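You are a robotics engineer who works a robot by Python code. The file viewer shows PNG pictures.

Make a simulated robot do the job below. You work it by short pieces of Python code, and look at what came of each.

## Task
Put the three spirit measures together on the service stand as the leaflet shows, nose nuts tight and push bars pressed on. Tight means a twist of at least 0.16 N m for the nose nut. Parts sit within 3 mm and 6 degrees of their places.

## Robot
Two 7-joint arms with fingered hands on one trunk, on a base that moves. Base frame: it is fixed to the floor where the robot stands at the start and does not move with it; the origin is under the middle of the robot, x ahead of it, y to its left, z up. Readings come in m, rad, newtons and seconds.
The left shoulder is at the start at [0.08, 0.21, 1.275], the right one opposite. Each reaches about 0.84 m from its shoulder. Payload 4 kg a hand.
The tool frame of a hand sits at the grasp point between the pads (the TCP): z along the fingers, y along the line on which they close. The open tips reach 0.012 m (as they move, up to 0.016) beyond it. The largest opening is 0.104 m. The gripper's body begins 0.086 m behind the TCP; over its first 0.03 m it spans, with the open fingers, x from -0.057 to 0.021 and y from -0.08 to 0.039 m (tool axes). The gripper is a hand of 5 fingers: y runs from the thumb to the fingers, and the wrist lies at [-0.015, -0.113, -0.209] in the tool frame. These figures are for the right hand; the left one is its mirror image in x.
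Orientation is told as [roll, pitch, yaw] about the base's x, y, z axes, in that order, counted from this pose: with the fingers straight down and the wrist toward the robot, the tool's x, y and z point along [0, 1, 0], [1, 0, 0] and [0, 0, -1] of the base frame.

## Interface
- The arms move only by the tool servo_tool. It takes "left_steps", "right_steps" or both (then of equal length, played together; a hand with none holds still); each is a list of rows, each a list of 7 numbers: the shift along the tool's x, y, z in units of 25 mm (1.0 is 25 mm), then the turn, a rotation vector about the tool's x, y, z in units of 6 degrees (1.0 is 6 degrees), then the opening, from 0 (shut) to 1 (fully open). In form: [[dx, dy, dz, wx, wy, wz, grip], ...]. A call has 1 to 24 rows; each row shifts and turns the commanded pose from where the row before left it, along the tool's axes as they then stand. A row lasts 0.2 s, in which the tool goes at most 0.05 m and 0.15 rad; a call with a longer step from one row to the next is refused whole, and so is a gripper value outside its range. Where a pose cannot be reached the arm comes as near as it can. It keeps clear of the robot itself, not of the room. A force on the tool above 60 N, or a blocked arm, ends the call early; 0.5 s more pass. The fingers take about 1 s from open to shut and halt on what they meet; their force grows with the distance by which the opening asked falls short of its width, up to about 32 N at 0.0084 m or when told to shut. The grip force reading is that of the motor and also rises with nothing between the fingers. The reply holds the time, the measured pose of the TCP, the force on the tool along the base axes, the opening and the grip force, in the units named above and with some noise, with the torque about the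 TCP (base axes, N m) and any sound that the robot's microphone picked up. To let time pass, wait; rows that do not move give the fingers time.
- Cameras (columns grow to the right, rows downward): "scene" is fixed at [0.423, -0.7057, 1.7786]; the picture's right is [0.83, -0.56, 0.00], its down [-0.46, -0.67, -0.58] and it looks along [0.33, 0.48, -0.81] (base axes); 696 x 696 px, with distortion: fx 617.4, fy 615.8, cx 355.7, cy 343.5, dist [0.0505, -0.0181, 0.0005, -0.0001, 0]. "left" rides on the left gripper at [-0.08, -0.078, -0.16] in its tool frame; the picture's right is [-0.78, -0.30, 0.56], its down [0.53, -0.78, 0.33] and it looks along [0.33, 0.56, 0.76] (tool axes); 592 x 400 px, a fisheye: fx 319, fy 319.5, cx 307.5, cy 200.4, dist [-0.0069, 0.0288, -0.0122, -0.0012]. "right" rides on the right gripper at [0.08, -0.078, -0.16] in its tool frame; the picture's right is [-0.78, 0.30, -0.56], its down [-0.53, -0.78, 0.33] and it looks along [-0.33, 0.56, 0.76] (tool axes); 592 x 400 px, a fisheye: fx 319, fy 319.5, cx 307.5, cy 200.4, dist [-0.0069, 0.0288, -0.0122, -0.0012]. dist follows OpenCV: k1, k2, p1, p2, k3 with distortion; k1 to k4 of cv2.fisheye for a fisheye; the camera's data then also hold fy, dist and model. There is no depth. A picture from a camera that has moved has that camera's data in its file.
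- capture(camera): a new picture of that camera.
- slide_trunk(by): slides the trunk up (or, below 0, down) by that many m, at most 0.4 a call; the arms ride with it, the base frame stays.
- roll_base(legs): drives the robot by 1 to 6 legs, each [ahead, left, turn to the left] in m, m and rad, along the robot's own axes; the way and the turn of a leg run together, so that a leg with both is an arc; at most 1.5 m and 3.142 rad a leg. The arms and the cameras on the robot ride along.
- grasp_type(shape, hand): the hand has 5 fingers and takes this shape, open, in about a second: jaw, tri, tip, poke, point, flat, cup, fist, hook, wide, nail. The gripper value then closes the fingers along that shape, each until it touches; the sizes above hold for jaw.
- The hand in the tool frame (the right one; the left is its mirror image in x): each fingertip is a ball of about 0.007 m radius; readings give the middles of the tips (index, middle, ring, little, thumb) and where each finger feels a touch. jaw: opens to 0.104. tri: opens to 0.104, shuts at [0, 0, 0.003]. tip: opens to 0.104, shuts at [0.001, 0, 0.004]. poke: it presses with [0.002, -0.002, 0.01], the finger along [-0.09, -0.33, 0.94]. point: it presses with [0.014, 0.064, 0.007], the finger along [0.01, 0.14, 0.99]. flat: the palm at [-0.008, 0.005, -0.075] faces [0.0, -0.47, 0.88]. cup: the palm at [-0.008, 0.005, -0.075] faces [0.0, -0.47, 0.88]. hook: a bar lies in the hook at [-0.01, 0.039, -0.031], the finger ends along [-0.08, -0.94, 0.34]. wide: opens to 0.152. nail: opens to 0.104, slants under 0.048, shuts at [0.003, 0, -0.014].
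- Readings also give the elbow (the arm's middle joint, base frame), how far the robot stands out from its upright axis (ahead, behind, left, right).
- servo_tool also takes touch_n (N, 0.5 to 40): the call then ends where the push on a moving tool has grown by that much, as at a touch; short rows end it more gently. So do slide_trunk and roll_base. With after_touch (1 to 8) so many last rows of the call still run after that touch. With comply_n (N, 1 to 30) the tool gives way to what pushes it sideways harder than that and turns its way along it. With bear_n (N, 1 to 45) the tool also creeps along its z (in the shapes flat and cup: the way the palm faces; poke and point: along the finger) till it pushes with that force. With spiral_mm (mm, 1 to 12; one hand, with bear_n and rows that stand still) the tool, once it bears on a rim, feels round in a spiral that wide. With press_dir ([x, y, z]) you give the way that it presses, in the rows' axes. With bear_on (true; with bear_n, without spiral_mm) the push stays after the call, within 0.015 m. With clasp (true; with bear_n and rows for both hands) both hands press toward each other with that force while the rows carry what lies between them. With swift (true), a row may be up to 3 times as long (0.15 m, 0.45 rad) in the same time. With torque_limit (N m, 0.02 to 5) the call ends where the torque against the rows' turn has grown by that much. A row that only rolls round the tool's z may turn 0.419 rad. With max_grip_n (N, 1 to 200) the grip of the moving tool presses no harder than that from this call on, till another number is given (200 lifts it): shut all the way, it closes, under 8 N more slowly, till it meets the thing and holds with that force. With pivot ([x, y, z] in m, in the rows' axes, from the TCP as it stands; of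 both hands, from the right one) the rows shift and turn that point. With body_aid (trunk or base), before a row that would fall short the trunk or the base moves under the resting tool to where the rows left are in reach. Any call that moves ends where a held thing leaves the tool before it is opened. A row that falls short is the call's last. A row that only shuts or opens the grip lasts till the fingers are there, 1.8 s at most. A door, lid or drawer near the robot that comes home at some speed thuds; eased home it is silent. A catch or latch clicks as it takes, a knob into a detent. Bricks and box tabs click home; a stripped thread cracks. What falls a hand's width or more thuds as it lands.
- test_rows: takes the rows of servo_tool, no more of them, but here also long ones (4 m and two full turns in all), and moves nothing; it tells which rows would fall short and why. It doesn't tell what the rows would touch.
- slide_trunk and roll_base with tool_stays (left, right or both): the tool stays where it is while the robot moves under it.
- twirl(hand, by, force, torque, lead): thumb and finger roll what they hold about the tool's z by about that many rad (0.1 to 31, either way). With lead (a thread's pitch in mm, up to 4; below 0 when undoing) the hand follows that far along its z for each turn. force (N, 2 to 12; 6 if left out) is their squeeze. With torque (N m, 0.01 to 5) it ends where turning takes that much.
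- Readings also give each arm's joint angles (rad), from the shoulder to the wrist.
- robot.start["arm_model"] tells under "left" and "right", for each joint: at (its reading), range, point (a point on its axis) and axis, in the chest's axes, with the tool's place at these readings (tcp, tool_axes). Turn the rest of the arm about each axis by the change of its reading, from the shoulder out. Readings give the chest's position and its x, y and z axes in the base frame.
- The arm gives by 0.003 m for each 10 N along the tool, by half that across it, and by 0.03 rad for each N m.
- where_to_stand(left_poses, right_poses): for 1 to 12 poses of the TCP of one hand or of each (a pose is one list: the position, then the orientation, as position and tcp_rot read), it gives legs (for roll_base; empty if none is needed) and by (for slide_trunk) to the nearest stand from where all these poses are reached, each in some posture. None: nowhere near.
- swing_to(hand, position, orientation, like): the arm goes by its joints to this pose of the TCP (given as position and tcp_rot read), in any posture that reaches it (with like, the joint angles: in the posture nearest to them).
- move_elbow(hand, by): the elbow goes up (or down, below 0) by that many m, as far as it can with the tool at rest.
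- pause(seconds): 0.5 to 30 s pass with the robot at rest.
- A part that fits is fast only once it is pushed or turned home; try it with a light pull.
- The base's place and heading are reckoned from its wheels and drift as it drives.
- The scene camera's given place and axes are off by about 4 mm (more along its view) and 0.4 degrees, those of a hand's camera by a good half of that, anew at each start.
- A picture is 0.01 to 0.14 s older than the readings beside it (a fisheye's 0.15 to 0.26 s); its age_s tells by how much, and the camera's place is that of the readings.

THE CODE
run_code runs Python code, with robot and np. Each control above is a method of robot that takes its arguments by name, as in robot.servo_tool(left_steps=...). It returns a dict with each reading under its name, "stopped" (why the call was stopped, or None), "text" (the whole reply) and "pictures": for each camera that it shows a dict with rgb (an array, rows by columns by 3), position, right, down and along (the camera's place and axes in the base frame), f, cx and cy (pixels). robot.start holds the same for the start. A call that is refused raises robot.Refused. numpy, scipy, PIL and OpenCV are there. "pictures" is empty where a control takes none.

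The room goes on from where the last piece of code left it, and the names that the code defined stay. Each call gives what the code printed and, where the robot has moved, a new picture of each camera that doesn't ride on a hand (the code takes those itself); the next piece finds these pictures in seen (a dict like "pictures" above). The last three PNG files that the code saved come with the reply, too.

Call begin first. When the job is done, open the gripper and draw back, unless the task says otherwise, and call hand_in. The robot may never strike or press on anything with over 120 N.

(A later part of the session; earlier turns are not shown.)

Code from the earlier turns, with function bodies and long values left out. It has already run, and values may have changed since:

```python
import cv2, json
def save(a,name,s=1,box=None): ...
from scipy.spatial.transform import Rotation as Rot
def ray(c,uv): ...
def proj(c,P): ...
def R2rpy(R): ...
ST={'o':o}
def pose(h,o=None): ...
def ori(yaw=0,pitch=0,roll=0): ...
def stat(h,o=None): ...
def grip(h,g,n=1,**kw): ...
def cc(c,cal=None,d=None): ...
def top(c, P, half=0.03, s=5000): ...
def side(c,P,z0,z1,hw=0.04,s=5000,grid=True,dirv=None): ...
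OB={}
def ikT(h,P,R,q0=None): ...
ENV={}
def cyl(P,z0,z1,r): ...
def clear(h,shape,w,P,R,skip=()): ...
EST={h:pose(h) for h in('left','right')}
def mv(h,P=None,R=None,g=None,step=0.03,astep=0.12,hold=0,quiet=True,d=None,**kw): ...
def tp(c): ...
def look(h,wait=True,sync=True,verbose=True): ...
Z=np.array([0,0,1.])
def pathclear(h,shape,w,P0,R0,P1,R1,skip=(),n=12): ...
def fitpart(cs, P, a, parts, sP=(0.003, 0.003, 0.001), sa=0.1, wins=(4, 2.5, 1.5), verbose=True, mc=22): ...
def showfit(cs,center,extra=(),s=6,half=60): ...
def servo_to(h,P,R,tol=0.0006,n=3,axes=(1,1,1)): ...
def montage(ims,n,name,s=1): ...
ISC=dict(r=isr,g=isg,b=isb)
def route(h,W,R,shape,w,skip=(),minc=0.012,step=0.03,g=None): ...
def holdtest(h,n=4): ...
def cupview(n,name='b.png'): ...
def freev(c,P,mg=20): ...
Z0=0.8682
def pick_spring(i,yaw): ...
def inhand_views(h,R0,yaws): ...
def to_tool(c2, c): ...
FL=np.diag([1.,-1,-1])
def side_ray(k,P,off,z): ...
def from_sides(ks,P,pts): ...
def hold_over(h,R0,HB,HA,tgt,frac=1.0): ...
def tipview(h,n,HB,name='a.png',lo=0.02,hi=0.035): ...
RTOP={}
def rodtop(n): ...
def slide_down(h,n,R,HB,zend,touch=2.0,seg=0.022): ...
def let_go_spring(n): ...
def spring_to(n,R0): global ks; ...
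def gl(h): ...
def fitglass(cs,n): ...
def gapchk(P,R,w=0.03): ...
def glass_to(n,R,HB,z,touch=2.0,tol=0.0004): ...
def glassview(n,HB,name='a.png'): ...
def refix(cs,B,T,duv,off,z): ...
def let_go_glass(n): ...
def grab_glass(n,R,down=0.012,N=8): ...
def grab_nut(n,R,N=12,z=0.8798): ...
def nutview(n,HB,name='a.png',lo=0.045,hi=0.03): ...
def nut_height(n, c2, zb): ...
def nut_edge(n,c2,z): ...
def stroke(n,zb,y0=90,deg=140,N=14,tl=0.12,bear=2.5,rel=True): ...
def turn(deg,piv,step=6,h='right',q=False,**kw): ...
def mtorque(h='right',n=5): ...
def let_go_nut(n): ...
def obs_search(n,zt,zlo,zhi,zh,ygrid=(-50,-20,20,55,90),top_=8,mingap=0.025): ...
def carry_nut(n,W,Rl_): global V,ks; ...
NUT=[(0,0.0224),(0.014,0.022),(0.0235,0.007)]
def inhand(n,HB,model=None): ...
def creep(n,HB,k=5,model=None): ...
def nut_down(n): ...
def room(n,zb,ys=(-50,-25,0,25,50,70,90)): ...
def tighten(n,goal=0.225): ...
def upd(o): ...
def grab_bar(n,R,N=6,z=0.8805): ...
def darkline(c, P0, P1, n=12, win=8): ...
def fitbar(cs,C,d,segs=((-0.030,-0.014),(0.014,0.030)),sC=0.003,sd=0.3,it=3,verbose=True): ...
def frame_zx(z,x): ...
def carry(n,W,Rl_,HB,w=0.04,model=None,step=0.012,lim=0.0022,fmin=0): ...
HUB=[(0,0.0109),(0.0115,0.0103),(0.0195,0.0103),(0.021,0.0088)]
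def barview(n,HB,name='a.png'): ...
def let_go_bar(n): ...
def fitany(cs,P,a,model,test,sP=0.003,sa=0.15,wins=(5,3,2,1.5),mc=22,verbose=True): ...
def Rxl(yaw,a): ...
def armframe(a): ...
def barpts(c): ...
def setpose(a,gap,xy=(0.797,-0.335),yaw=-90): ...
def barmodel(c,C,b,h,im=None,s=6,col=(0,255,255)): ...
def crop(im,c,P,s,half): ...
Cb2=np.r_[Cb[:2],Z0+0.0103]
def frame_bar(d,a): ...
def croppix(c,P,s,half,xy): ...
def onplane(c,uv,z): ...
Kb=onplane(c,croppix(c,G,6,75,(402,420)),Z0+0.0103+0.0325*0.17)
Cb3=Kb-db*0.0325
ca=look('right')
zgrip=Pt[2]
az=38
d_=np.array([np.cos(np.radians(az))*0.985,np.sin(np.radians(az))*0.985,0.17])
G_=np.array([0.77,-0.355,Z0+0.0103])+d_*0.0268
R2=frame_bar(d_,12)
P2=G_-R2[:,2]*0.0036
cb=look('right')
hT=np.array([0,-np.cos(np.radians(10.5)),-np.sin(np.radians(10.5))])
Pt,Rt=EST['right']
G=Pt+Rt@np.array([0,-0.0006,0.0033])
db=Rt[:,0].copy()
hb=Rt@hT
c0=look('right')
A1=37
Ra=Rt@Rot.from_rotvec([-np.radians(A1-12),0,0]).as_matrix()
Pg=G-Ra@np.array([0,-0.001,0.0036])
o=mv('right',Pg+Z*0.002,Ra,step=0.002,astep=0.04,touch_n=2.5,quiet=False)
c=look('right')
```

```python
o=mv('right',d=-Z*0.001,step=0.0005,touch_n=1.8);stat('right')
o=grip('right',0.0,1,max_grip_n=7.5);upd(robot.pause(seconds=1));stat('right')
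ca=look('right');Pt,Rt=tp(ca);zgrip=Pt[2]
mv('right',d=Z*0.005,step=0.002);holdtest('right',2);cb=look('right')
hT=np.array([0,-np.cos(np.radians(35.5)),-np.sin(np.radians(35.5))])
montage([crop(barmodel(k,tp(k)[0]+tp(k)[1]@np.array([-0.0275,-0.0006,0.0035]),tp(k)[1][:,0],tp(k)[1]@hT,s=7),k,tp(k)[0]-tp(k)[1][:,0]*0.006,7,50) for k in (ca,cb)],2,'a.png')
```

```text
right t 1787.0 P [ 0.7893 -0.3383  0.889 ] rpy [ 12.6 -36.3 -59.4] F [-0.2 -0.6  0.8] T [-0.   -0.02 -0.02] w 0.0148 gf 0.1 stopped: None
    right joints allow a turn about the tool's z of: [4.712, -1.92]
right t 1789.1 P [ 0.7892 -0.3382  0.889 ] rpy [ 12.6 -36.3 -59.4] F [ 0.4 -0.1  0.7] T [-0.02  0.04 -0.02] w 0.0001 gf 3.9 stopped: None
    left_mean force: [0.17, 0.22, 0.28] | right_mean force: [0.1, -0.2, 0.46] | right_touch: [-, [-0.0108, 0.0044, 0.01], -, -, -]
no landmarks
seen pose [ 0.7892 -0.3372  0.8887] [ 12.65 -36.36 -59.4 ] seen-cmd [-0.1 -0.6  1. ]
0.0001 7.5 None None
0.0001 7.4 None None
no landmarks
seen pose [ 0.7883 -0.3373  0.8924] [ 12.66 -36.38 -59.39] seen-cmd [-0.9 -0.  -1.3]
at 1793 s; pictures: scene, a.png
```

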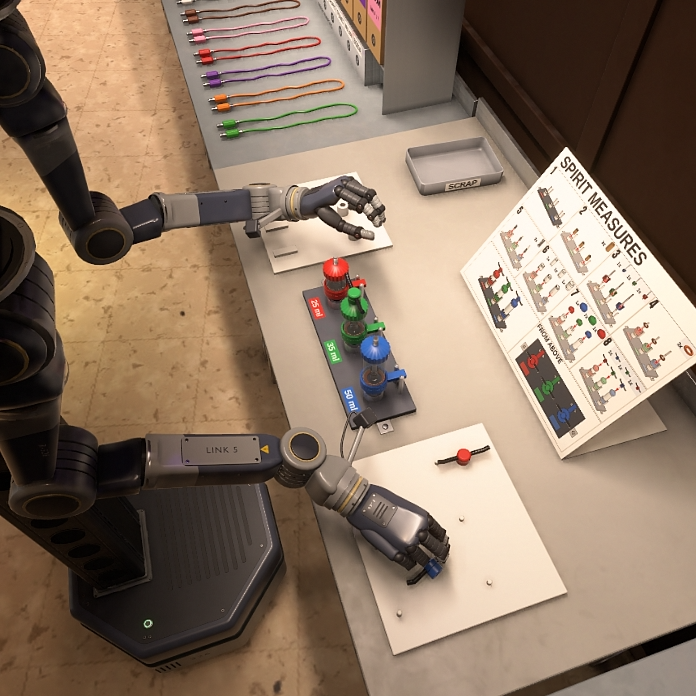

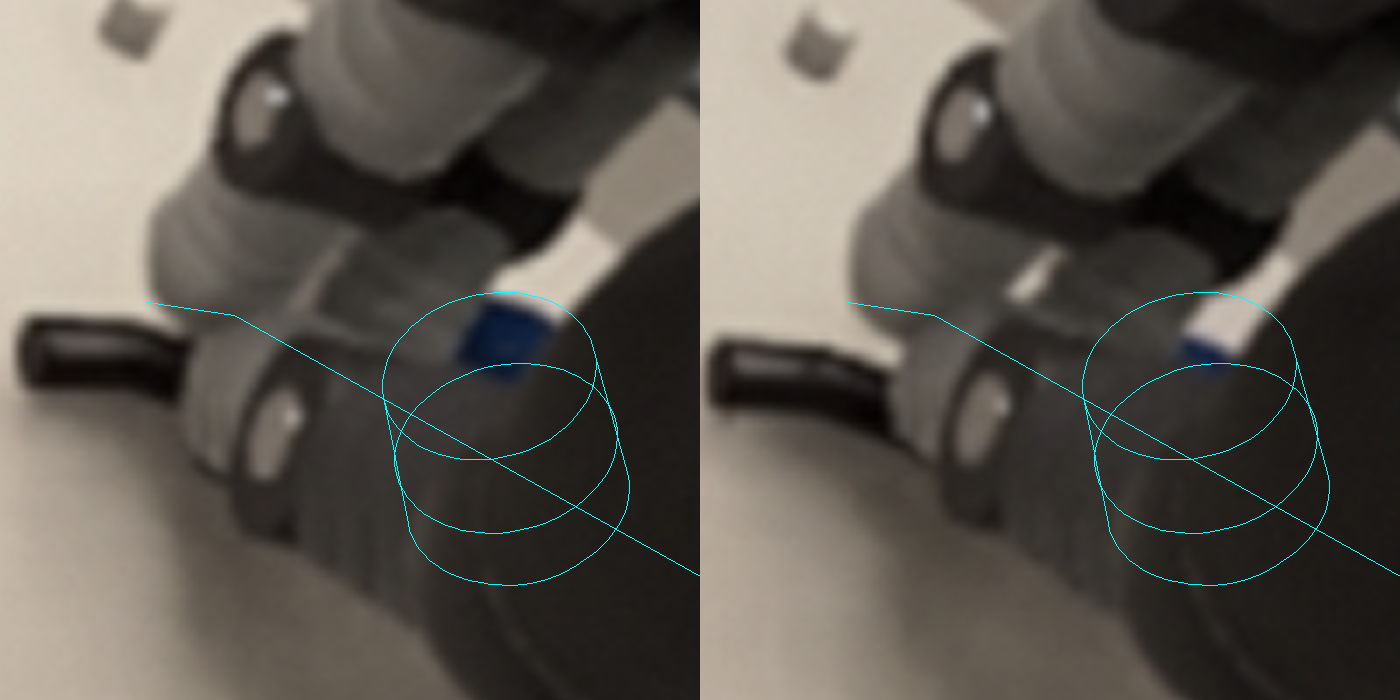

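```python
import inspect, time
EST['right']=pose('right')
mv('right',d=Z*0.02,step=0.005,quiet=False)
mv('right',d=Z*0.03,step=0.01,g=0.2,quiet=False)
c1=look('right')
montage([c1['rgb'],top(c1,np.array([0.775,-0.345,Z0+0.01]),0.07,4000)],2,'a.png')
```

```text
right t 1794.5 P [ 0.7891 -0.3372  0.9131] rpy [ 12.6 -36.3 -59.4] F [ 0.9 -0.7  0.2] T [ 0.01  0.   -0.01] w 0.0001 gf 7.6 stopped: None
    right joints allow a turn about the tool's z of: [4.712, -0.524]
    meas-cmd [1.1 1.  1. ] 0.11
right t 1795.8 P [ 0.7897 -0.3379  0.9428] rpy [ 12.6 -36.3 -59.4] F [ 0.9 -0.1 -0.2] T [0.02 0.02 0.02] w 0.0213 gf 0.1 stopped: None
    right joints allow a turn about the tool's z of: [4.712, -0.524]
    meas-cmd [1.7 0.4 0.7] 0.11
no landmarks
seen pose [ 0.7893 -0.3373  0.9429] [ 12.62 -36.25 -59.4 ] seen-cmd [1.3 0.9 0.8]
at 1796 s; pictures: scene, a.png
```

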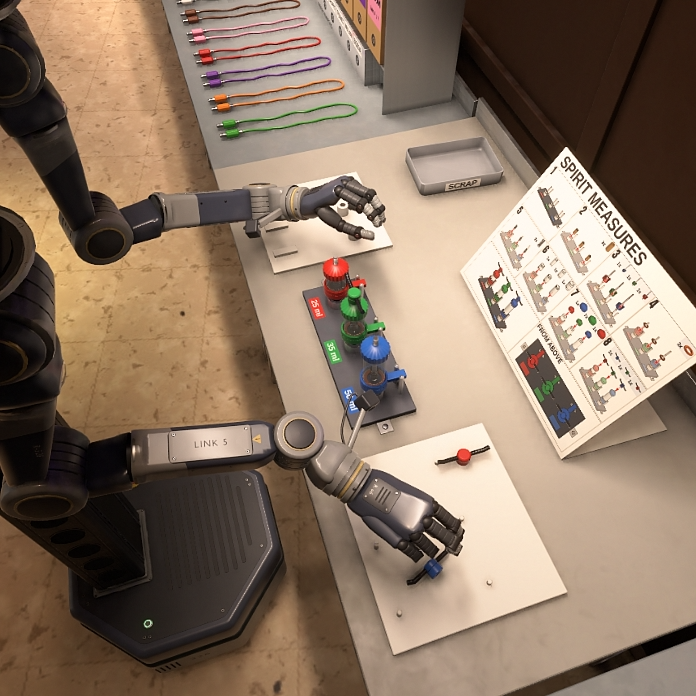

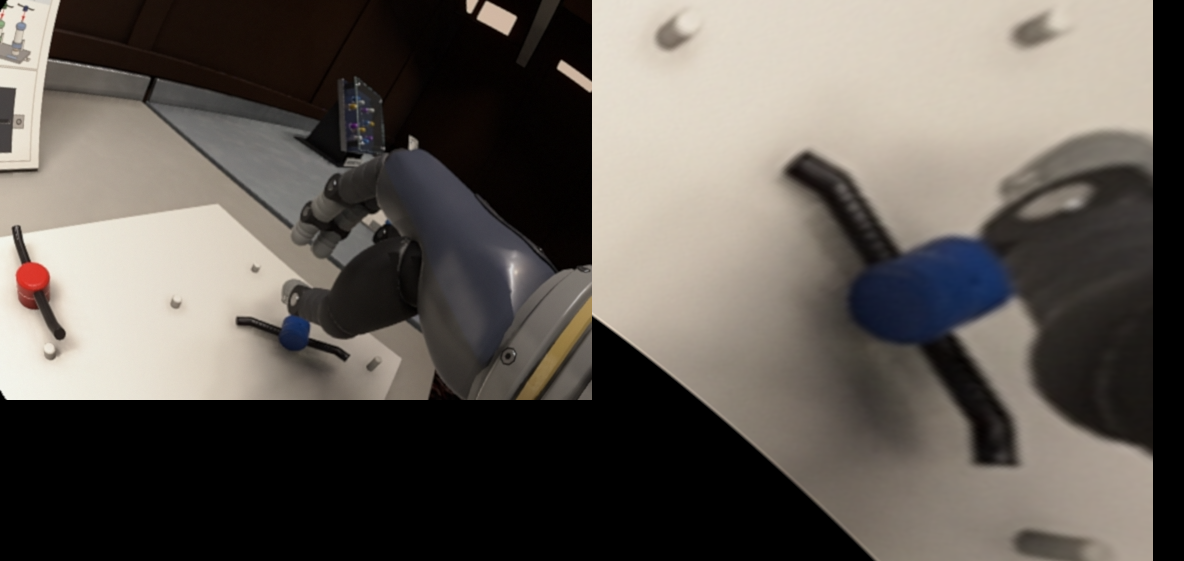

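```python
ENV['barb']=[cyl(np.array([0.765,-0.352,0]),Z0,Z0+0.022,0.045)]
T=RTOP['r']
res=obs_search('r',T[2],T[2]-0.03,T[2]+0.035,T[2]+0.004,ygrid=(-10,0,10))
for y in (-10,0,10):
    print(y,clear('right','tri',0.02,T+Z*0.002,ori(y),skip=('nutOnr','glr','sprr')),clear('right','tri',0.036,T+Z*0.002,ori(y),skip=('nutOnr','glr','sprr')),ikT('right',T+Z*0.002,ori(y))[1:3])
print(ENV['barOng'],ENV['nutOnb'],ENV['nutOnr'],ENV['barr'])
print(EST['left'], np.degrees(R2rpy(EST['left'][1])))
```

```text
0 (120, 0.22, 0.99, 20, (510, 200), 0.0308, 0.074, 0.46, array([0.8549, 0.2663, 0.9984]))
1 (120, 0.22, 0.99, 45, (510, 200), 0.0658, 0.048, 0.38, array([0.8432, 0.261 , 1.047 ]))
2 (135, 0.22, 0.99, 20, (510, 200), 0.0385, 0.083, 0.6, array([0.8233, 0.2802, 0.9984]))
3 (135, 0.22, 0.99, 45, (510, 200), 0.0737, 0.055, 0.52, array([0.8134, 0.2721, 1.047 ]))
4 (150, 0.22, 0.99, 20, (510, 200), 0.0605, 0.089, 0.7, array([0.7892, 0.2856, 0.9984]))
5 (150, 0.22, 0.99, 45, (510, 200), 0.0909, 0.052, 0.63, array([0.7818, 0.2752, 1.047 ]))
6 (120, 0.22, 0.99, 20, (540, 200), 0.0283, 0.091, 0.47, array([0.8608, 0.2825, 1.0029]))
7 (120, 0.22, 0.99, 45, (540, 200), 0.0606, 0.061, 0.37, array([0.8463, 0.2757, 1.0567]))
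-10 (np.float64(0.0065), 'bodyr', array([-0.   , -0.017,  0.003])) (np.float64(0.0145), 'bodyr', array([-0.   , -0.025,  0.003])) (np.float64(4.897505505742669e-06), np.float64(0.5764566921372367))
0 (np.float64(0.0064), 'bodyr', array([-0.   , -0.017,  0.003])) (np.float64(0.0144), 'bodyr', array([-0.   , -0.025,  0.003])) (np.float64(4.322931277300719e-06), np.float64(0.6214109649958663))
10 (np.float64(0.0064), 'bodyr', array([-0.   , -0.017,  0.003])) (np.float64(0.0144), 'bodyr', array([-0.   , -0.025,  0.003])) (np.float64(3.7723752913459045e-06), np.float64(0.6686217962648169))
[('c', np.float64(0.7882), np.float64(0.048), np.float64(0.9996999999999999), np.float64(1.0216999999999998), 0.011), ('b', array([0.7882, 0.048 , 1.0167]), array([0.004, 0.044, 0.007]))] [('c', np.float64(0.7867989118686094), np.float64(-0.05739065686258158), 0.9935, 1.0085, 0.023), ('c', np.float64(0.7867989118686094), np.float64(-0.05739065686258158), 0.9965, 1.0185, 0.012)] [('c', np.float64(0.7860229339544038), np.float64(0.15335331780436515), 0.956, 0.971, 0.023), ('c', np.float64(0.7860229339544038), np.float64(0.15335331780436515), 0.959, 0.981, 0.012)] [('c', np.float64(0.88486792092467), np.float64(-0.21214991625861912), 0.867, 0.8895, 0.011), ('b', array([ 0.8849, -0.2121,  0.8825]), array([0.033 , 0.0033, 0.0033])), ('c', 0.8445, -0.2121, 0.881, 0.891, 0.005), ('c', 0.9253, -0.2121, 0.881, 0.891, 0.005)]
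(array([0.8626, 0.1765, 1.0239]), array([[ 0.6732,  0.3773,  0.636 ],
       [ 0.7066, -0.0744, -0.7037],
       [-0.2182,  0.9231, -0.3167]])) [-34.567  -67.3815 -11.1575]
at 1796 s; pictures: none, as the robot has not moved
```

```python
Po,Ro=res[3][9:11]
P0,R0=EST['left']
route('left',[np.r_[P0[:2],1.08],np.r_[Po[:2],1.08],Po],[R0,Ro,Ro],'tri',0.02,minc=0.012)
cl=look('left')
P0,R0=EST['right']
Pb=np.r_[OB['barr'][:2],Z0]
route('right',[P0+Z*0.02,Pb+Z*0.075],[R0,ori(-90)],'tri',0.036,g=0.33,minc=0.01)
c=look('right')
Pc,ac=fitpart([c],Pb,Z,[(HUB,ISC['r'])],sP=(.003,.003,.0002),sa=0.005)
im=top(c,Pc+Z*0.0143,0.055,5000).copy();cv2.line(im,(275,0),(275,550),(0,255,255),1)
montage([im,side(cl,T,T[2]-0.04,T[2]+0.02,0.033,9000)],2,'a.png')
```

```text
route [(0.043, 'nutOnr'), (0.077, 'bodyr'), (0.0737, 'table')]
lm 10 [] d [-0.1 -1.1  1.  -0.6 -0.1 -0.5] res 0.08
seen pose [0.8127 0.2723 1.0467] [ 44.99 -73.27 -77.12] seen-cmd [-0.7  0.1 -0.3]
route [(0.0286, 'barb'), (0.0446, 'barr')]
lm 2 [] d [ 0.5  0.3 -0.  -0.  -0.   0.1] res 0.04
seen pose [ 0.8862 -0.2119  0.9425] [  0.07  -0.4  -89.85] seen-cmd [ 1.3  0.2 -0.7]
fit [ 0.8838 -0.2128  0.8682] tilt deg [0.  0.1] dr -0.36 n [[61]] med 0.225
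at 1804 s; pictures: scene, a.png
```

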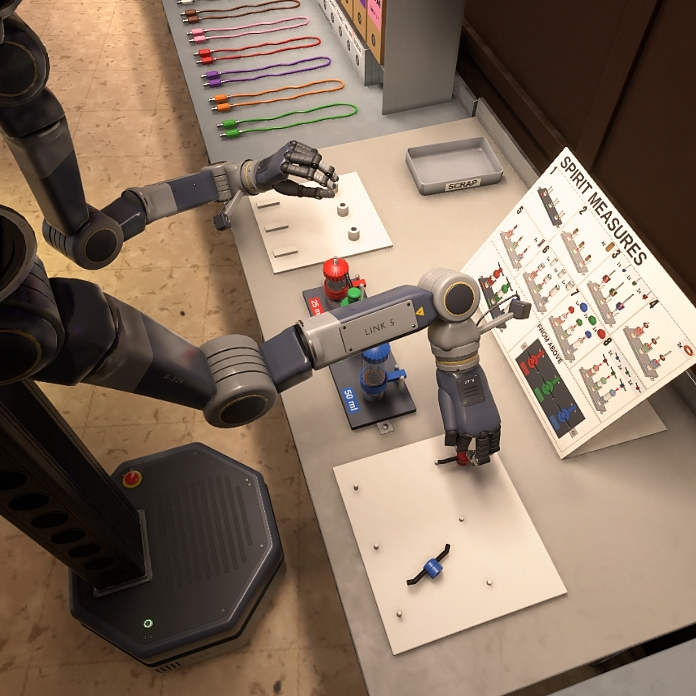

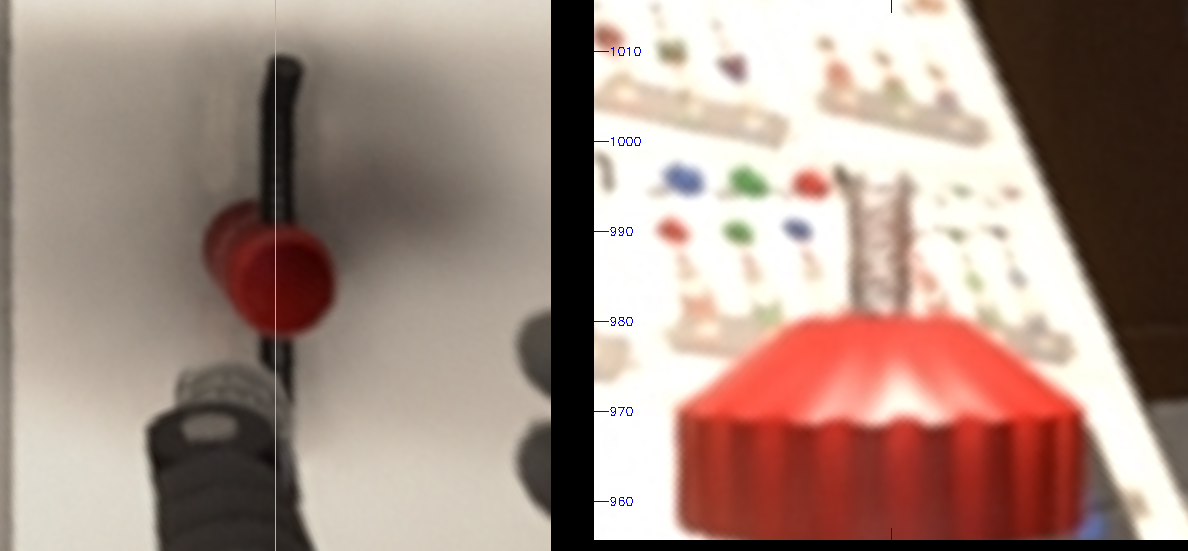

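```python
OB['barr']=np.r_[Pc[:2],0.8856]
ENV_barr=ENV.pop('barr')
HB,aH=grab_bar('r',ori(-90),N=14,z=0.8828)
print(HB*1000,aH)
```

```text
route [(0.0348, 'table')]
servo err mm [ 0.4  0.2 -0.3] tries 1
servo err mm [ 0.2 -0.8 -0.6] tries 2
fit [ 0.8837 -0.213   0.8682] tilt deg [-0.   0.1] dr -0.64 n [[37]] med 0.25
right t 1813.7 P [ 0.8817 -0.2141  0.8823] rpy [  0.1  -0.1 -89.9] F [ 0.3  0.1 -0.5] T [-0.01 -0.01  0.03] w 0.014 gf 14.1 stopped: None
    left_mean force: [0.17, -0.04, 0.08] | right_mean force: [0.21, 0.07, 0.1] | right_touch: [[0.0069, 0.0117, 0.0038], [-0.0063, 0.0086, 0.004], -, -, [0.0016, -0.0088, 0.0024]]
[[0.0086, 0.0154, 0.0031], [-0.0094, 0.0126, 0.0036], [-0.0252, -0.0058, -0.0634], [-0.0354, -0.0067, -0.0689], [0.0007, -0.0139, 0.0024]]
lm 1 [] d [ 1.7 -0.3  0.7  0.  -0.2 -0.1] res 0.03
seen pose [ 0.8835 -0.2134  0.8823] [  0.09   0.03 -89.91] seen-cmd [-0.2 -0.9 -0.5]
fit [ 0.8845 -0.215   0.8682] tilt deg [0.  0.2] dr -0.2 n [[32]] med 0.22
[ 1.003   1.5804 14.1627] [ 0.0019 -0.0032 -1.    ]
at 1814 s; pictures: scene, a.png
```

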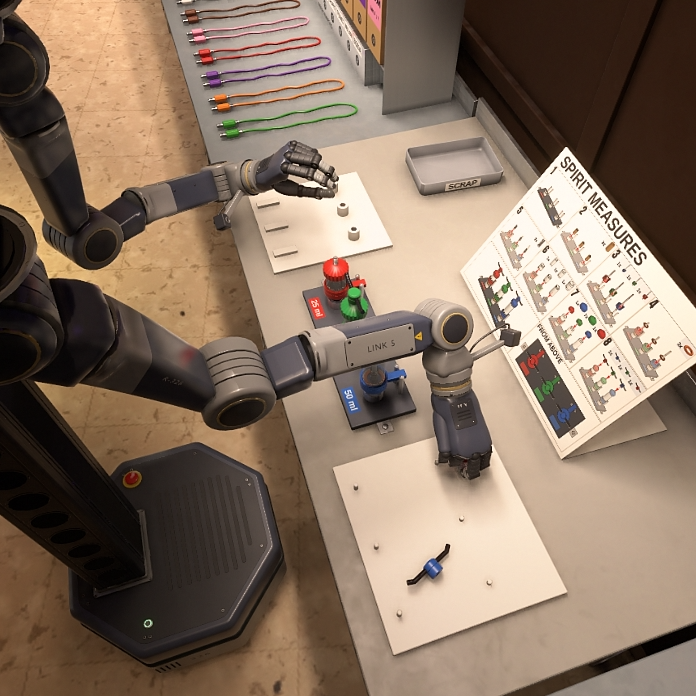

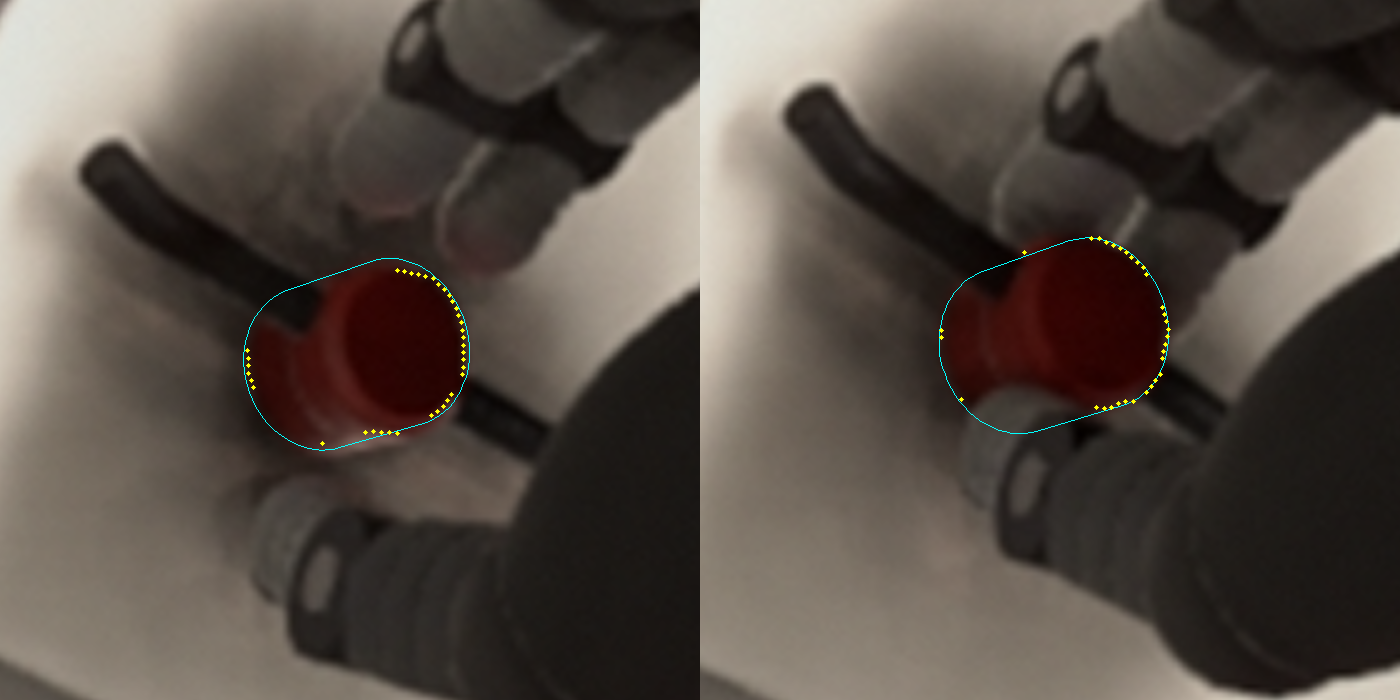

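```python
P0=EST['right'][0].copy()
ok=carry('r',[P0+Z*0.006,P0+Z*0.02],[ori(-90)]*2,HB,w=0.02,model=HUB,step=0.004,fmin=6) if False else None
mv('right',d=Z*0.006,step=0.003);upd(robot.pause(seconds=1));print(inhand('r',HB,HUB)*1000)
mv('right',d=Z*0.014,step=0.005);o=upd(robot.pause(seconds=1));print(inhand('r',HB,HUB)*1000,o['right_gripper_force'],o['right_touch'])
W=[np.array(x) for x in [(0.915,-0.16,0.91),(0.915,-0.06,0.92),(0.915,0.05,0.93),(0.905,0.13,0.95),(0.89,0.15,1.00),(0.86,0.1535,1.04),(0.7861,0.1535,1.04)]]
Rs=[ori(-80),ori(-65),ori(-50),ori(-35),ori(-15),ori(0),ori(0)]
Pp,Rp=EST['right']
for p_,r_ in zip(W,Rs):
    k=ikT('right',p_,r_);print(p_,pathclear('right','tri',0.02,Pp,Rp,p_,r_)[:2],round(gapchk(p_,r_,0.02),3),np.round(k[1:3],3),np.round(k[3][3],3),np.round(k[3][5],3));Pp,Rp=p_,r_
print(ENV['leaflet'],ENV['stand'],ENV['bodyb'])
```

```text
[ 1.5092  1.3642 14.163 ]
[ 1.0054  1.7023 14.1641] 14.1 [[0.0067, 0.0118, 0.004], [-0.0064, 0.0095, 0.0035], None, None, [0.0025, -0.0091, 0.0036]]
[ 0.915 -0.16   0.91 ] (np.float64(0.0243), 'table') 0.27 [0.    0.601] [ 0.587 -0.026  1.178] [ 0.88  -0.051  1.119]
[ 0.915 -0.06   0.92 ] (np.float64(0.032), 'table') 0.184 [0.    0.639] [0.558 0.009 1.177] [0.853 0.037 1.129]
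[0.915 0.05  0.93 ] (np.float64(0.042), 'table') 0.099 [0.    0.494] [0.552 0.026 1.188] [0.831 0.127 1.139]
[0.905 0.13  0.95 ] (np.float64(0.0496), 'barOng') 0.057 [0.   0.47] [0.54  0.041 1.194] [0.803 0.183 1.159]
[0.89 0.15 1.  ] (np.float64(0.051), 'bodyr') 0.058 [0.   0.84] [0.505 0.043 1.17 ] [0.776 0.165 1.209]
[0.86   0.1535 1.04  ] (np.float64(0.0578), 'bodyr') 0.089 [0.    0.737] [0.487 0.026 1.147] [0.747 0.138 1.249]
[0.7861 0.1535 1.04  ] (np.float64(0.0323), 'bodyr') 0.081 [0.    0.547] [ 0.458 -0.017  1.108] [0.673 0.138 1.249]
[('b', array([ 1.06  , -0.05  ,  0.8667]), array([0.02, 0.21, 0.02])), ('b', array([ 1.0818, -0.05  ,  0.9034]), array([0.02, 0.21, 0.02])), ('b', array([ 1.1036, -0.05  ,  0.9402]), array([0.02, 0.21, 0.02])), ('b', array([ 1.1254, -0.05  ,  0.9769]), array([0.02, 0.21, 0.02])), ('b', array([ 1.1473, -0.05  ,  1.0136]), array([0.02, 0.21, 0.02])), ('b', array([ 1.1691, -0.05  ,  1.0503]), array([0.02, 0.21, 0.02])), ('b', array([ 1.1909, -0.05  ,  1.0871]), array([0.02, 0.21, 0.02])), ('b', array([ 1.2127, -0.05  ,  1.1238]), array([0.02, 0.21, 0.02]))] [('b', array([0.787, 0.048, 0.868]), array([0.057, 0.155, 0.005])), ('c', np.float64(0.7863405223490799), np.float64(0.15281657057832518), 0.873, 0.892, 0.017), ('c', np.float64(0.7866560638297272), np.float64(0.04784036481807472), 0.873, 0.892, 0.017), ('c', np.float64(0.7869771198580471), np.float64(-0.05714036755187257), 0.873, 0.892, 0.017), ('c', np.float64(0.82934052234908), np.float64(0.14101657057832517), 0.873, 0.928, 0.0036), ('c', np.float64(0.82934052234908), np.float64(0.16461657057832518), 0.873, 0.928, 0.0036), ('c', np.float64(0.8296560638297272), np.float64(0.036040364818074724), 0.873, 0.928, 0.0036), ('c', np.float64(0.8296560638297272), np.float64(0.05964036481807472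), 0.873, 0.928, 0.0036), ('c', np.float64(0.8299771198580471), np.float64(-0.06894036755187258), 0.873, 0.928, 0.0036), ('c', np.float64(0.8299771198580471), np.float64(-0.045340367551872575), 0.873, 0.928, 0.0036)] [('c', np.float64(0.7867989118686094), np.float64(-0.05739065686258158), np.float64(0.8856250225243963), np.float64(0.9056250225243964), 0.012), ('c', np.float64(0.7867989118686094), np.float64(-0.05739065686258158), np.float64(0.9056250225243964), np.float64(0.9276250225243964), 0.023), ('c', np.float64(0.7867989118686094), np.float64(-0.05739065686258158), np.float64(0.9056250225243964), np.float64(1.0349250225243964), 0.0035), ('b', array([ 0.8228, -0.0574,  0.9176]), array([0.014, 0.007, 0.006]))]
at 1818 s; pictures: scene
```

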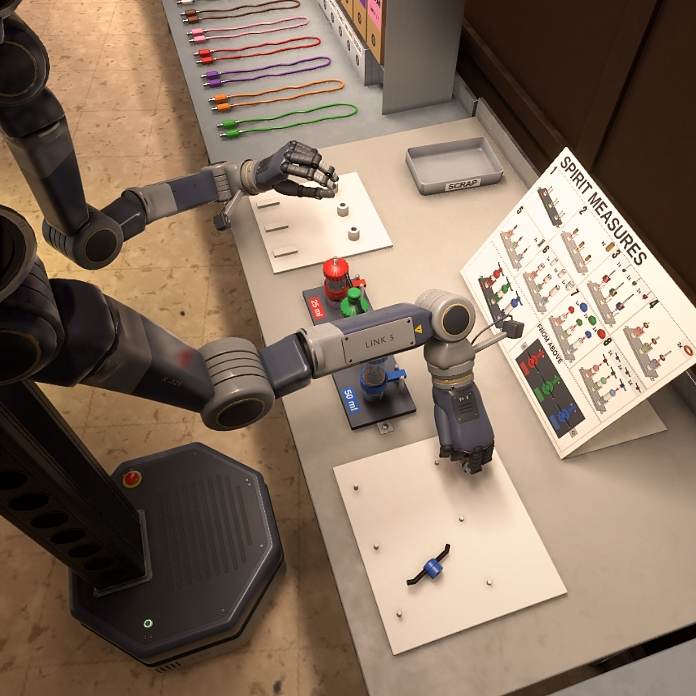

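```python
ok=carry('r',W,Rs,HB,w=0.02,model=HUB,step=0.01,fmin=6);print(ok)
if ok:
    T=RTOP['r'];mv('right',T+Z*0.032,ori(0),step=0.005)
    VV=inhand_views('right',ori(0),(-25,25,0))
    ks=[to_tool(c2,c) for c,c2 in VV]
    HBf=FL@HB
    montage([side(k,HBf,HBf[2]-0.01,HBf[2]+0.03,0.028,10000) for k in ks],3,'a.png');print(HBf*1000,[ (c['nlm'],c2['nlm']) for c,c2 in VV])
```

```text
route [(0.0243, 'table')]
1820.5 [ 0.91  1.61 14.16] 0.0132 13.9 [[6.7, 10.7, 4.8], [-5.7, 9.3, 3.5], [0.8, -9.6, 3.1]]
route [(0.032, 'table')]
1823.6 [ 0.9   1.72 14.16] 0.0149 9.8 [[6.6, 10.6, 3.1], [-5.9, 9.0, 3.8], [1.8, -10.1, 2.4]]
route [(0.042, 'table')]
1827.4 [ 0.44  1.33 14.17] 0.0152 9.5 [[5.8, 10.3, 3.0], [-6.3, 8.6, 4.0], [0.5, -9.2, 2.7]]
route [(0.0496, 'barOng')]
1830.1 [-0.06  1.4  14.17] 0.0152 9.6 [[6.2, 11.3, 2.6], [-7.2, 8.9, 4.5], [-0.1, -9.3, 2.4]]
route [(0.051, 'bodyr')]
1832.3 [ 0.61  1.46 14.17] 0.0135 9.7 [[5.6, 10.5, 2.6], [-5.8, 9.5, 3.4], [0.6, -8.7, 2.8]]
route [(0.0578, 'bodyr')]
1834.3 [ 0.32  1.28 14.18] 0.0135 9.9 [[5.1, 10.8, 3.5], [-5.5, 9.6, 3.7], [0.3, -9.1, 3.0]]
route [(0.0323, 'bodyr')]
1836.9 [ 0.28  1.21 14.18] 0.0135 9.7 [[5.9, 11.0, 3.0], [-6.5, 9.1, 4.1], [0.9, -9.3, 2.5]]
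True
[  1.003   -1.5804 -14.1627] [(25, 10), (5, 10), (24, 10)]
at 1844 s; pictures: scene, a.png
```

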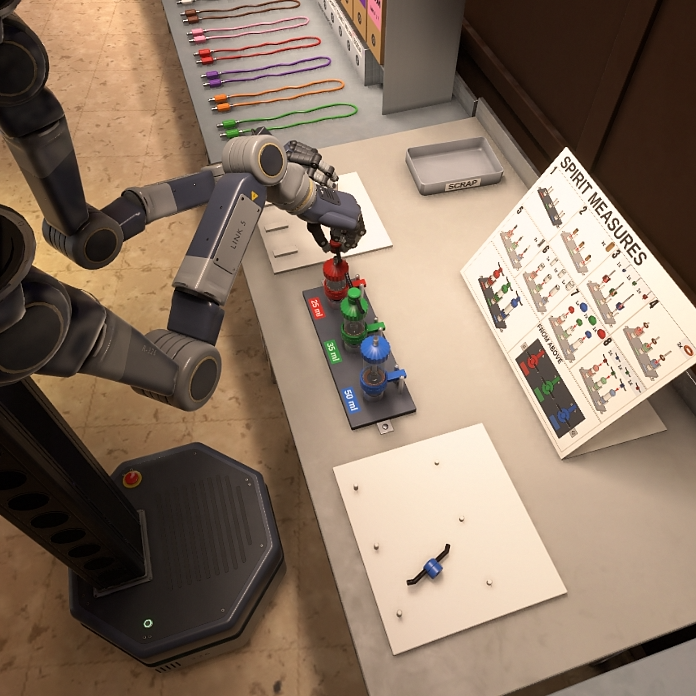

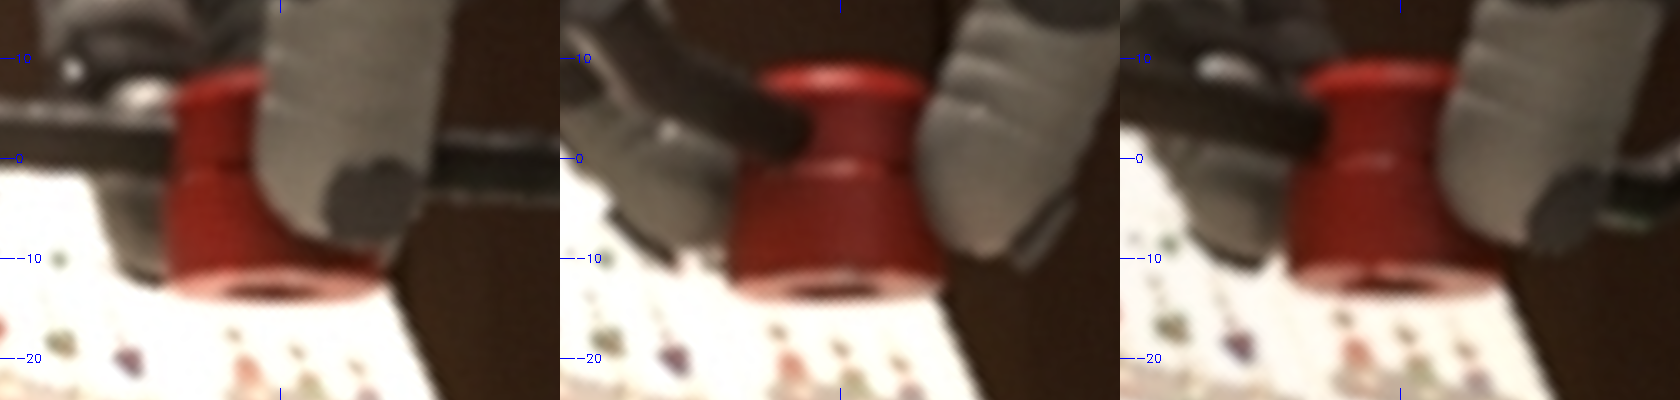

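```python
HB2=FL@from_sides(ks,HBf,[(-0.6,-13.06),(-0.4,-13.0),(-0.7,-12.7)]);print(HB2*1000)
HB=HB2
R=ori(0);T=RTOP['r']
servo_to('right',T+Z*0.005-R@HB,R,0.0005,3)
cs=barview('r',HB)
```

```text
[ 1.6058  1.8337 12.9503]
servo err mm [-0.3  0.1  0.1] tries 1
rel [ 0.3 -0.2  5. ] [26, 10] [ 0.   0.1 -0. ]
at 1846 s; pictures: scene, a.png
```

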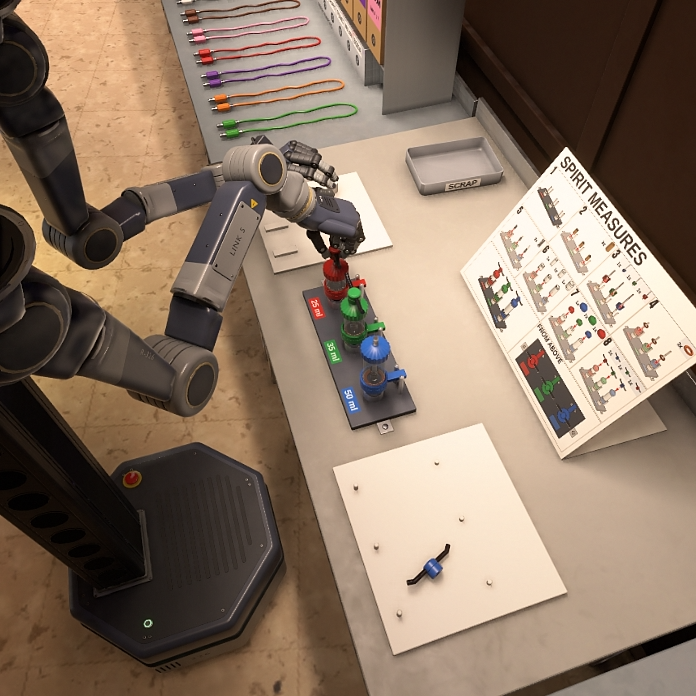

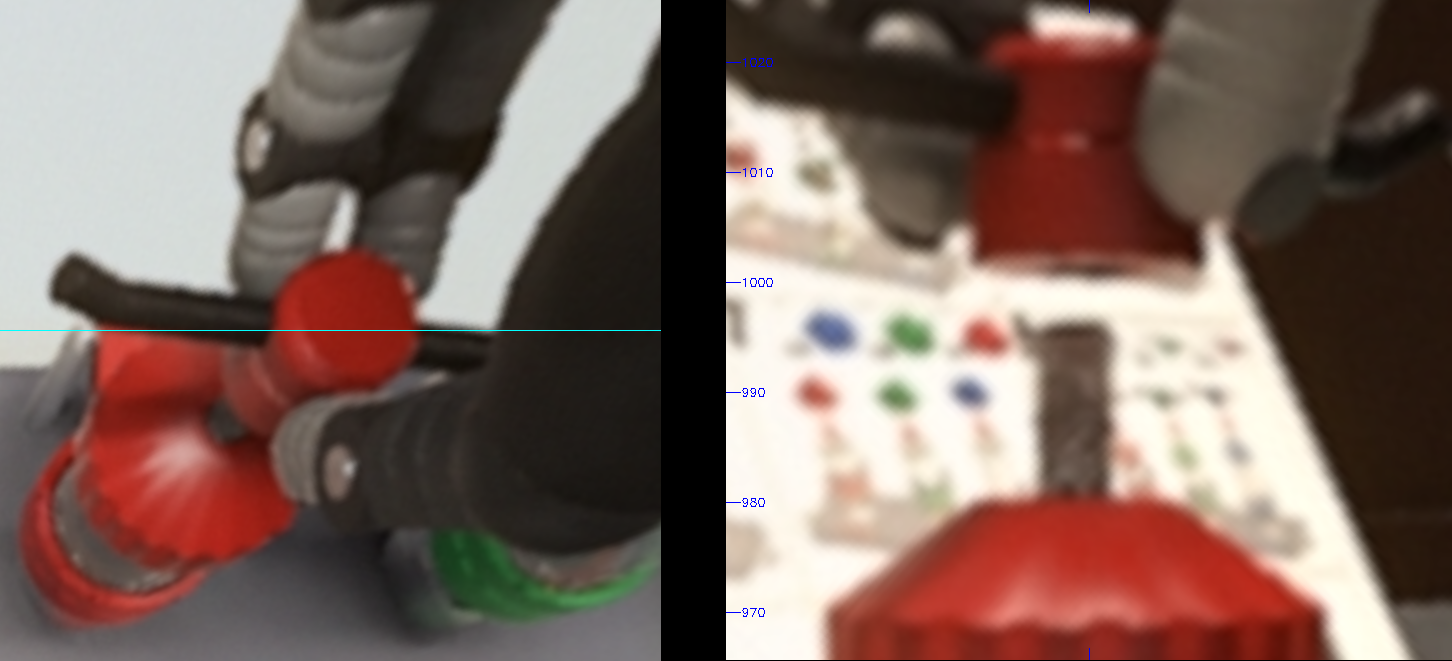

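```python
print(NUT)
Pn,an=fitpart(cs,np.r_[T[:2],0.956],Z,[(NUT,ISC['r'])],sP=(.003,.003,.001),sa=0.02)
ims=showfit(cs,Pn+Z*0.015,s=5,half=70)
Pt,Rt=EST['right'];B=Pt+Rt@HB
Tn=Pn+an*(T[2]-Pn[2]);print('rod top from nut',(Tn-T)*1000)
Cb,db=fitbar(cs,B+Z*0.0143,[0.12,1,0],segs=((-0.022,-0.014),(0.014,0.030)))
print((Cb-B)*1000)
montage(ims,2,'a.png')
```

```text
[(0, 0.0224), (0.014, 0.022), (0.0235, 0.007)]
fit [0.787  0.1544 0.9571] tilt deg [ 1.2 -1.3] dr 0.25 n [[53], [122]] med 0.305
rod top from nut [ 1.6648  0.0254 -0.0181]
bar [0.7857 0.1534 1.015 ] [0.1244 0.9917 0.0329] az 82.9 el 1.9 n 30 med mm 0.06
[-0.7095  0.0851 14.3587]
at 1846 s; pictures: a.png
```

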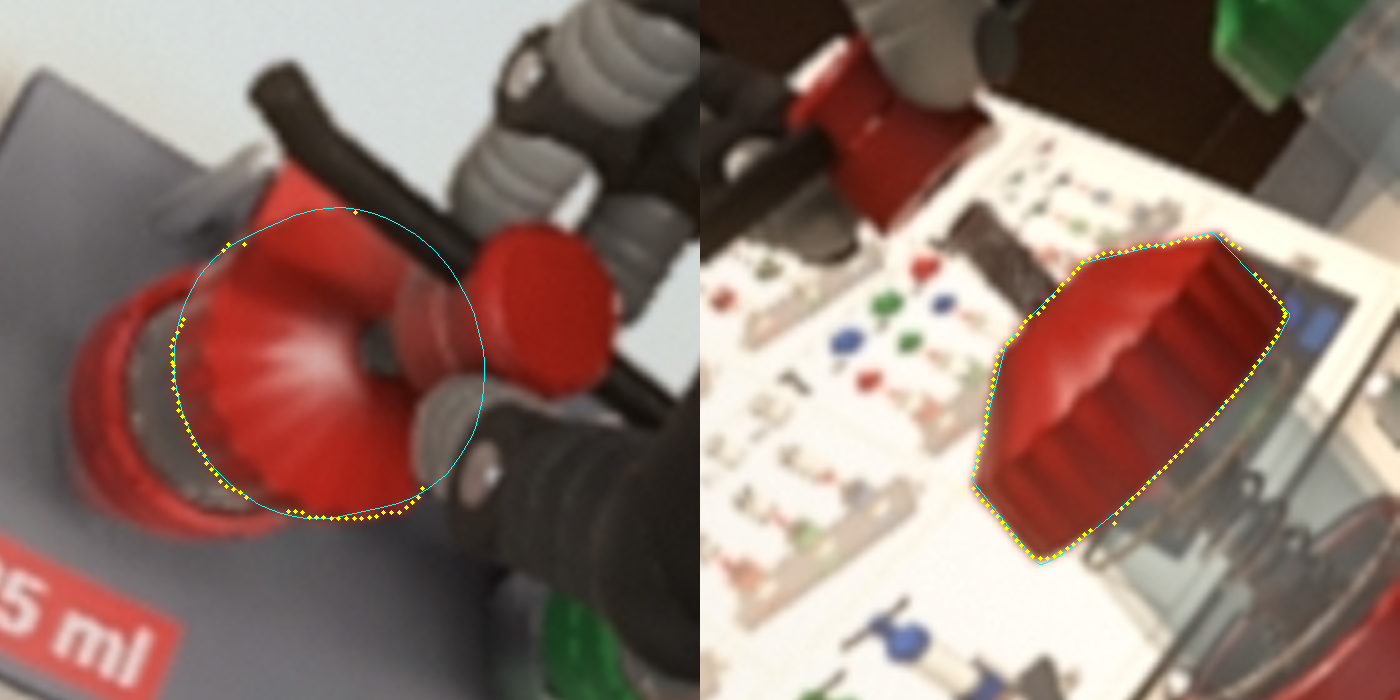

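```python
RTOP['r']=RTOP['r']+np.array([0.0012,0.0005,0.0002]);T=RTOP['r']
R=ori(7)
mv('right',T+Z*0.004-R@HB,R,step=0.003,astep=0.05)
servo_to('right',T+Z*0.0025-R@HB,R,0.0004,3)
cs=barview('r',HB)
Pt,Rt=EST['right'];B=Pt+Rt@HB
Cb,db=fitbar(cs,B+Z*0.0143,[0.0,1,0],segs=((-0.022,-0.014),(0.014,0.030)))
```

```text
servo err mm [-0.4 -0.9  0.3] tries 2
rel [0.3 1.  2.2] [18, 10] [0.4 0.2 7.3]
bar [0.7876 0.155  1.0116] [-0.0251  0.9973  0.0697] az 91.4 el 4.0 n 31 med mm 0.05
at 1850 s; pictures: scene, a.png
```

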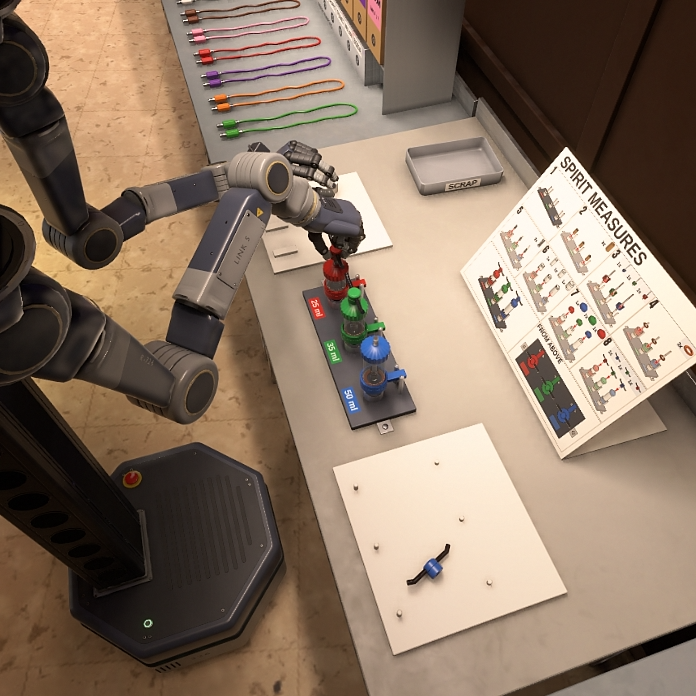

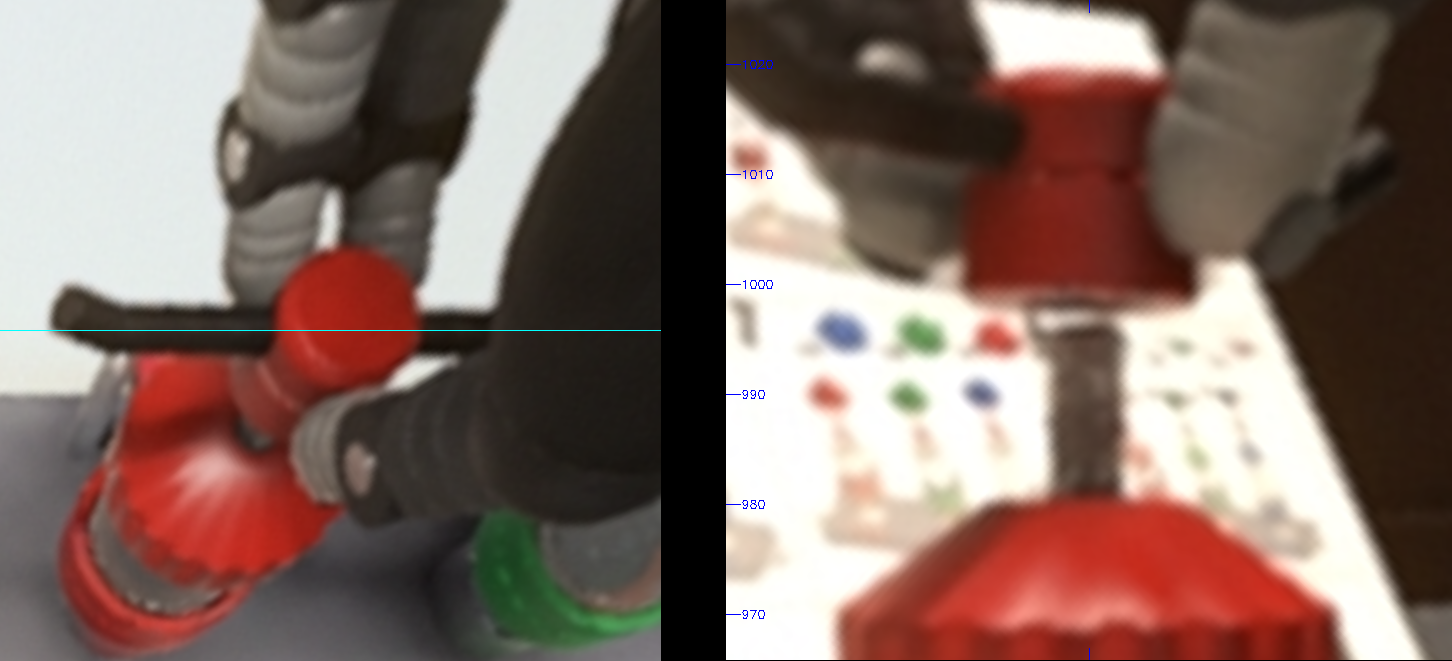

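```python
mv('right',d=[-0.0002,-0.0008,0],step=0.002)
c=look('right');Pt,Rt=EST['right'];print('rel',(Pt+Rt@HB-T)*1000)
o=mv('right',d=-Z*0.0135,step=0.001,touch_n=2,quiet=False)
cs=barview('r',HB)
```

```text
lm 19 ['l0', 'l1', 't00', 't01', 't02', 't10', 't11', 't12'] d [ 0.8  0.1  0.2  0.3 -0.7 -0.9] res 0.03
seen pose [0.7851 0.152  1.0113] [0.36 0.2  7.27] seen-cmd [-0.7 -0.3  0.3]
rel [-0.6025 -0.1061  2.4846]
!! 1854.9 heard: snap
right t 1854.9 P [0.7837 0.1516 1.0015] rpy [0.3 0.2 7.3] F [ 0.5 -0.4  1. ] T [-0.04 -0.01  0.02] w 0.0139 gf 11.3 stopped: stopped in row 14 (right hand): the force on the tool changed by as much as was asked; the commanded pose now lies on the row's line, as far along as the tool got
    right_touch: [[0.0057, 0.0125, 0.0027], [-0.0054, 0.0088, 0.0031], -, -, [0.0005, -0.0083, 0.0031]] | right joints allow a turn about the tool's z of: [1.745, -2.618] | heard: snap | stopped in row 14 (right hand): the force on the tool changed by as much as was asked; the commanded pose now lies on the row's line, as far along as the tool got
    meas-cmd [-1.4 -0.4  3.7] 0.05
rel [-0.9  0.5 -9.2] [19, 10] [0.4 0.2 7.3]
at 1855 s; pictures: scene, a.png
```

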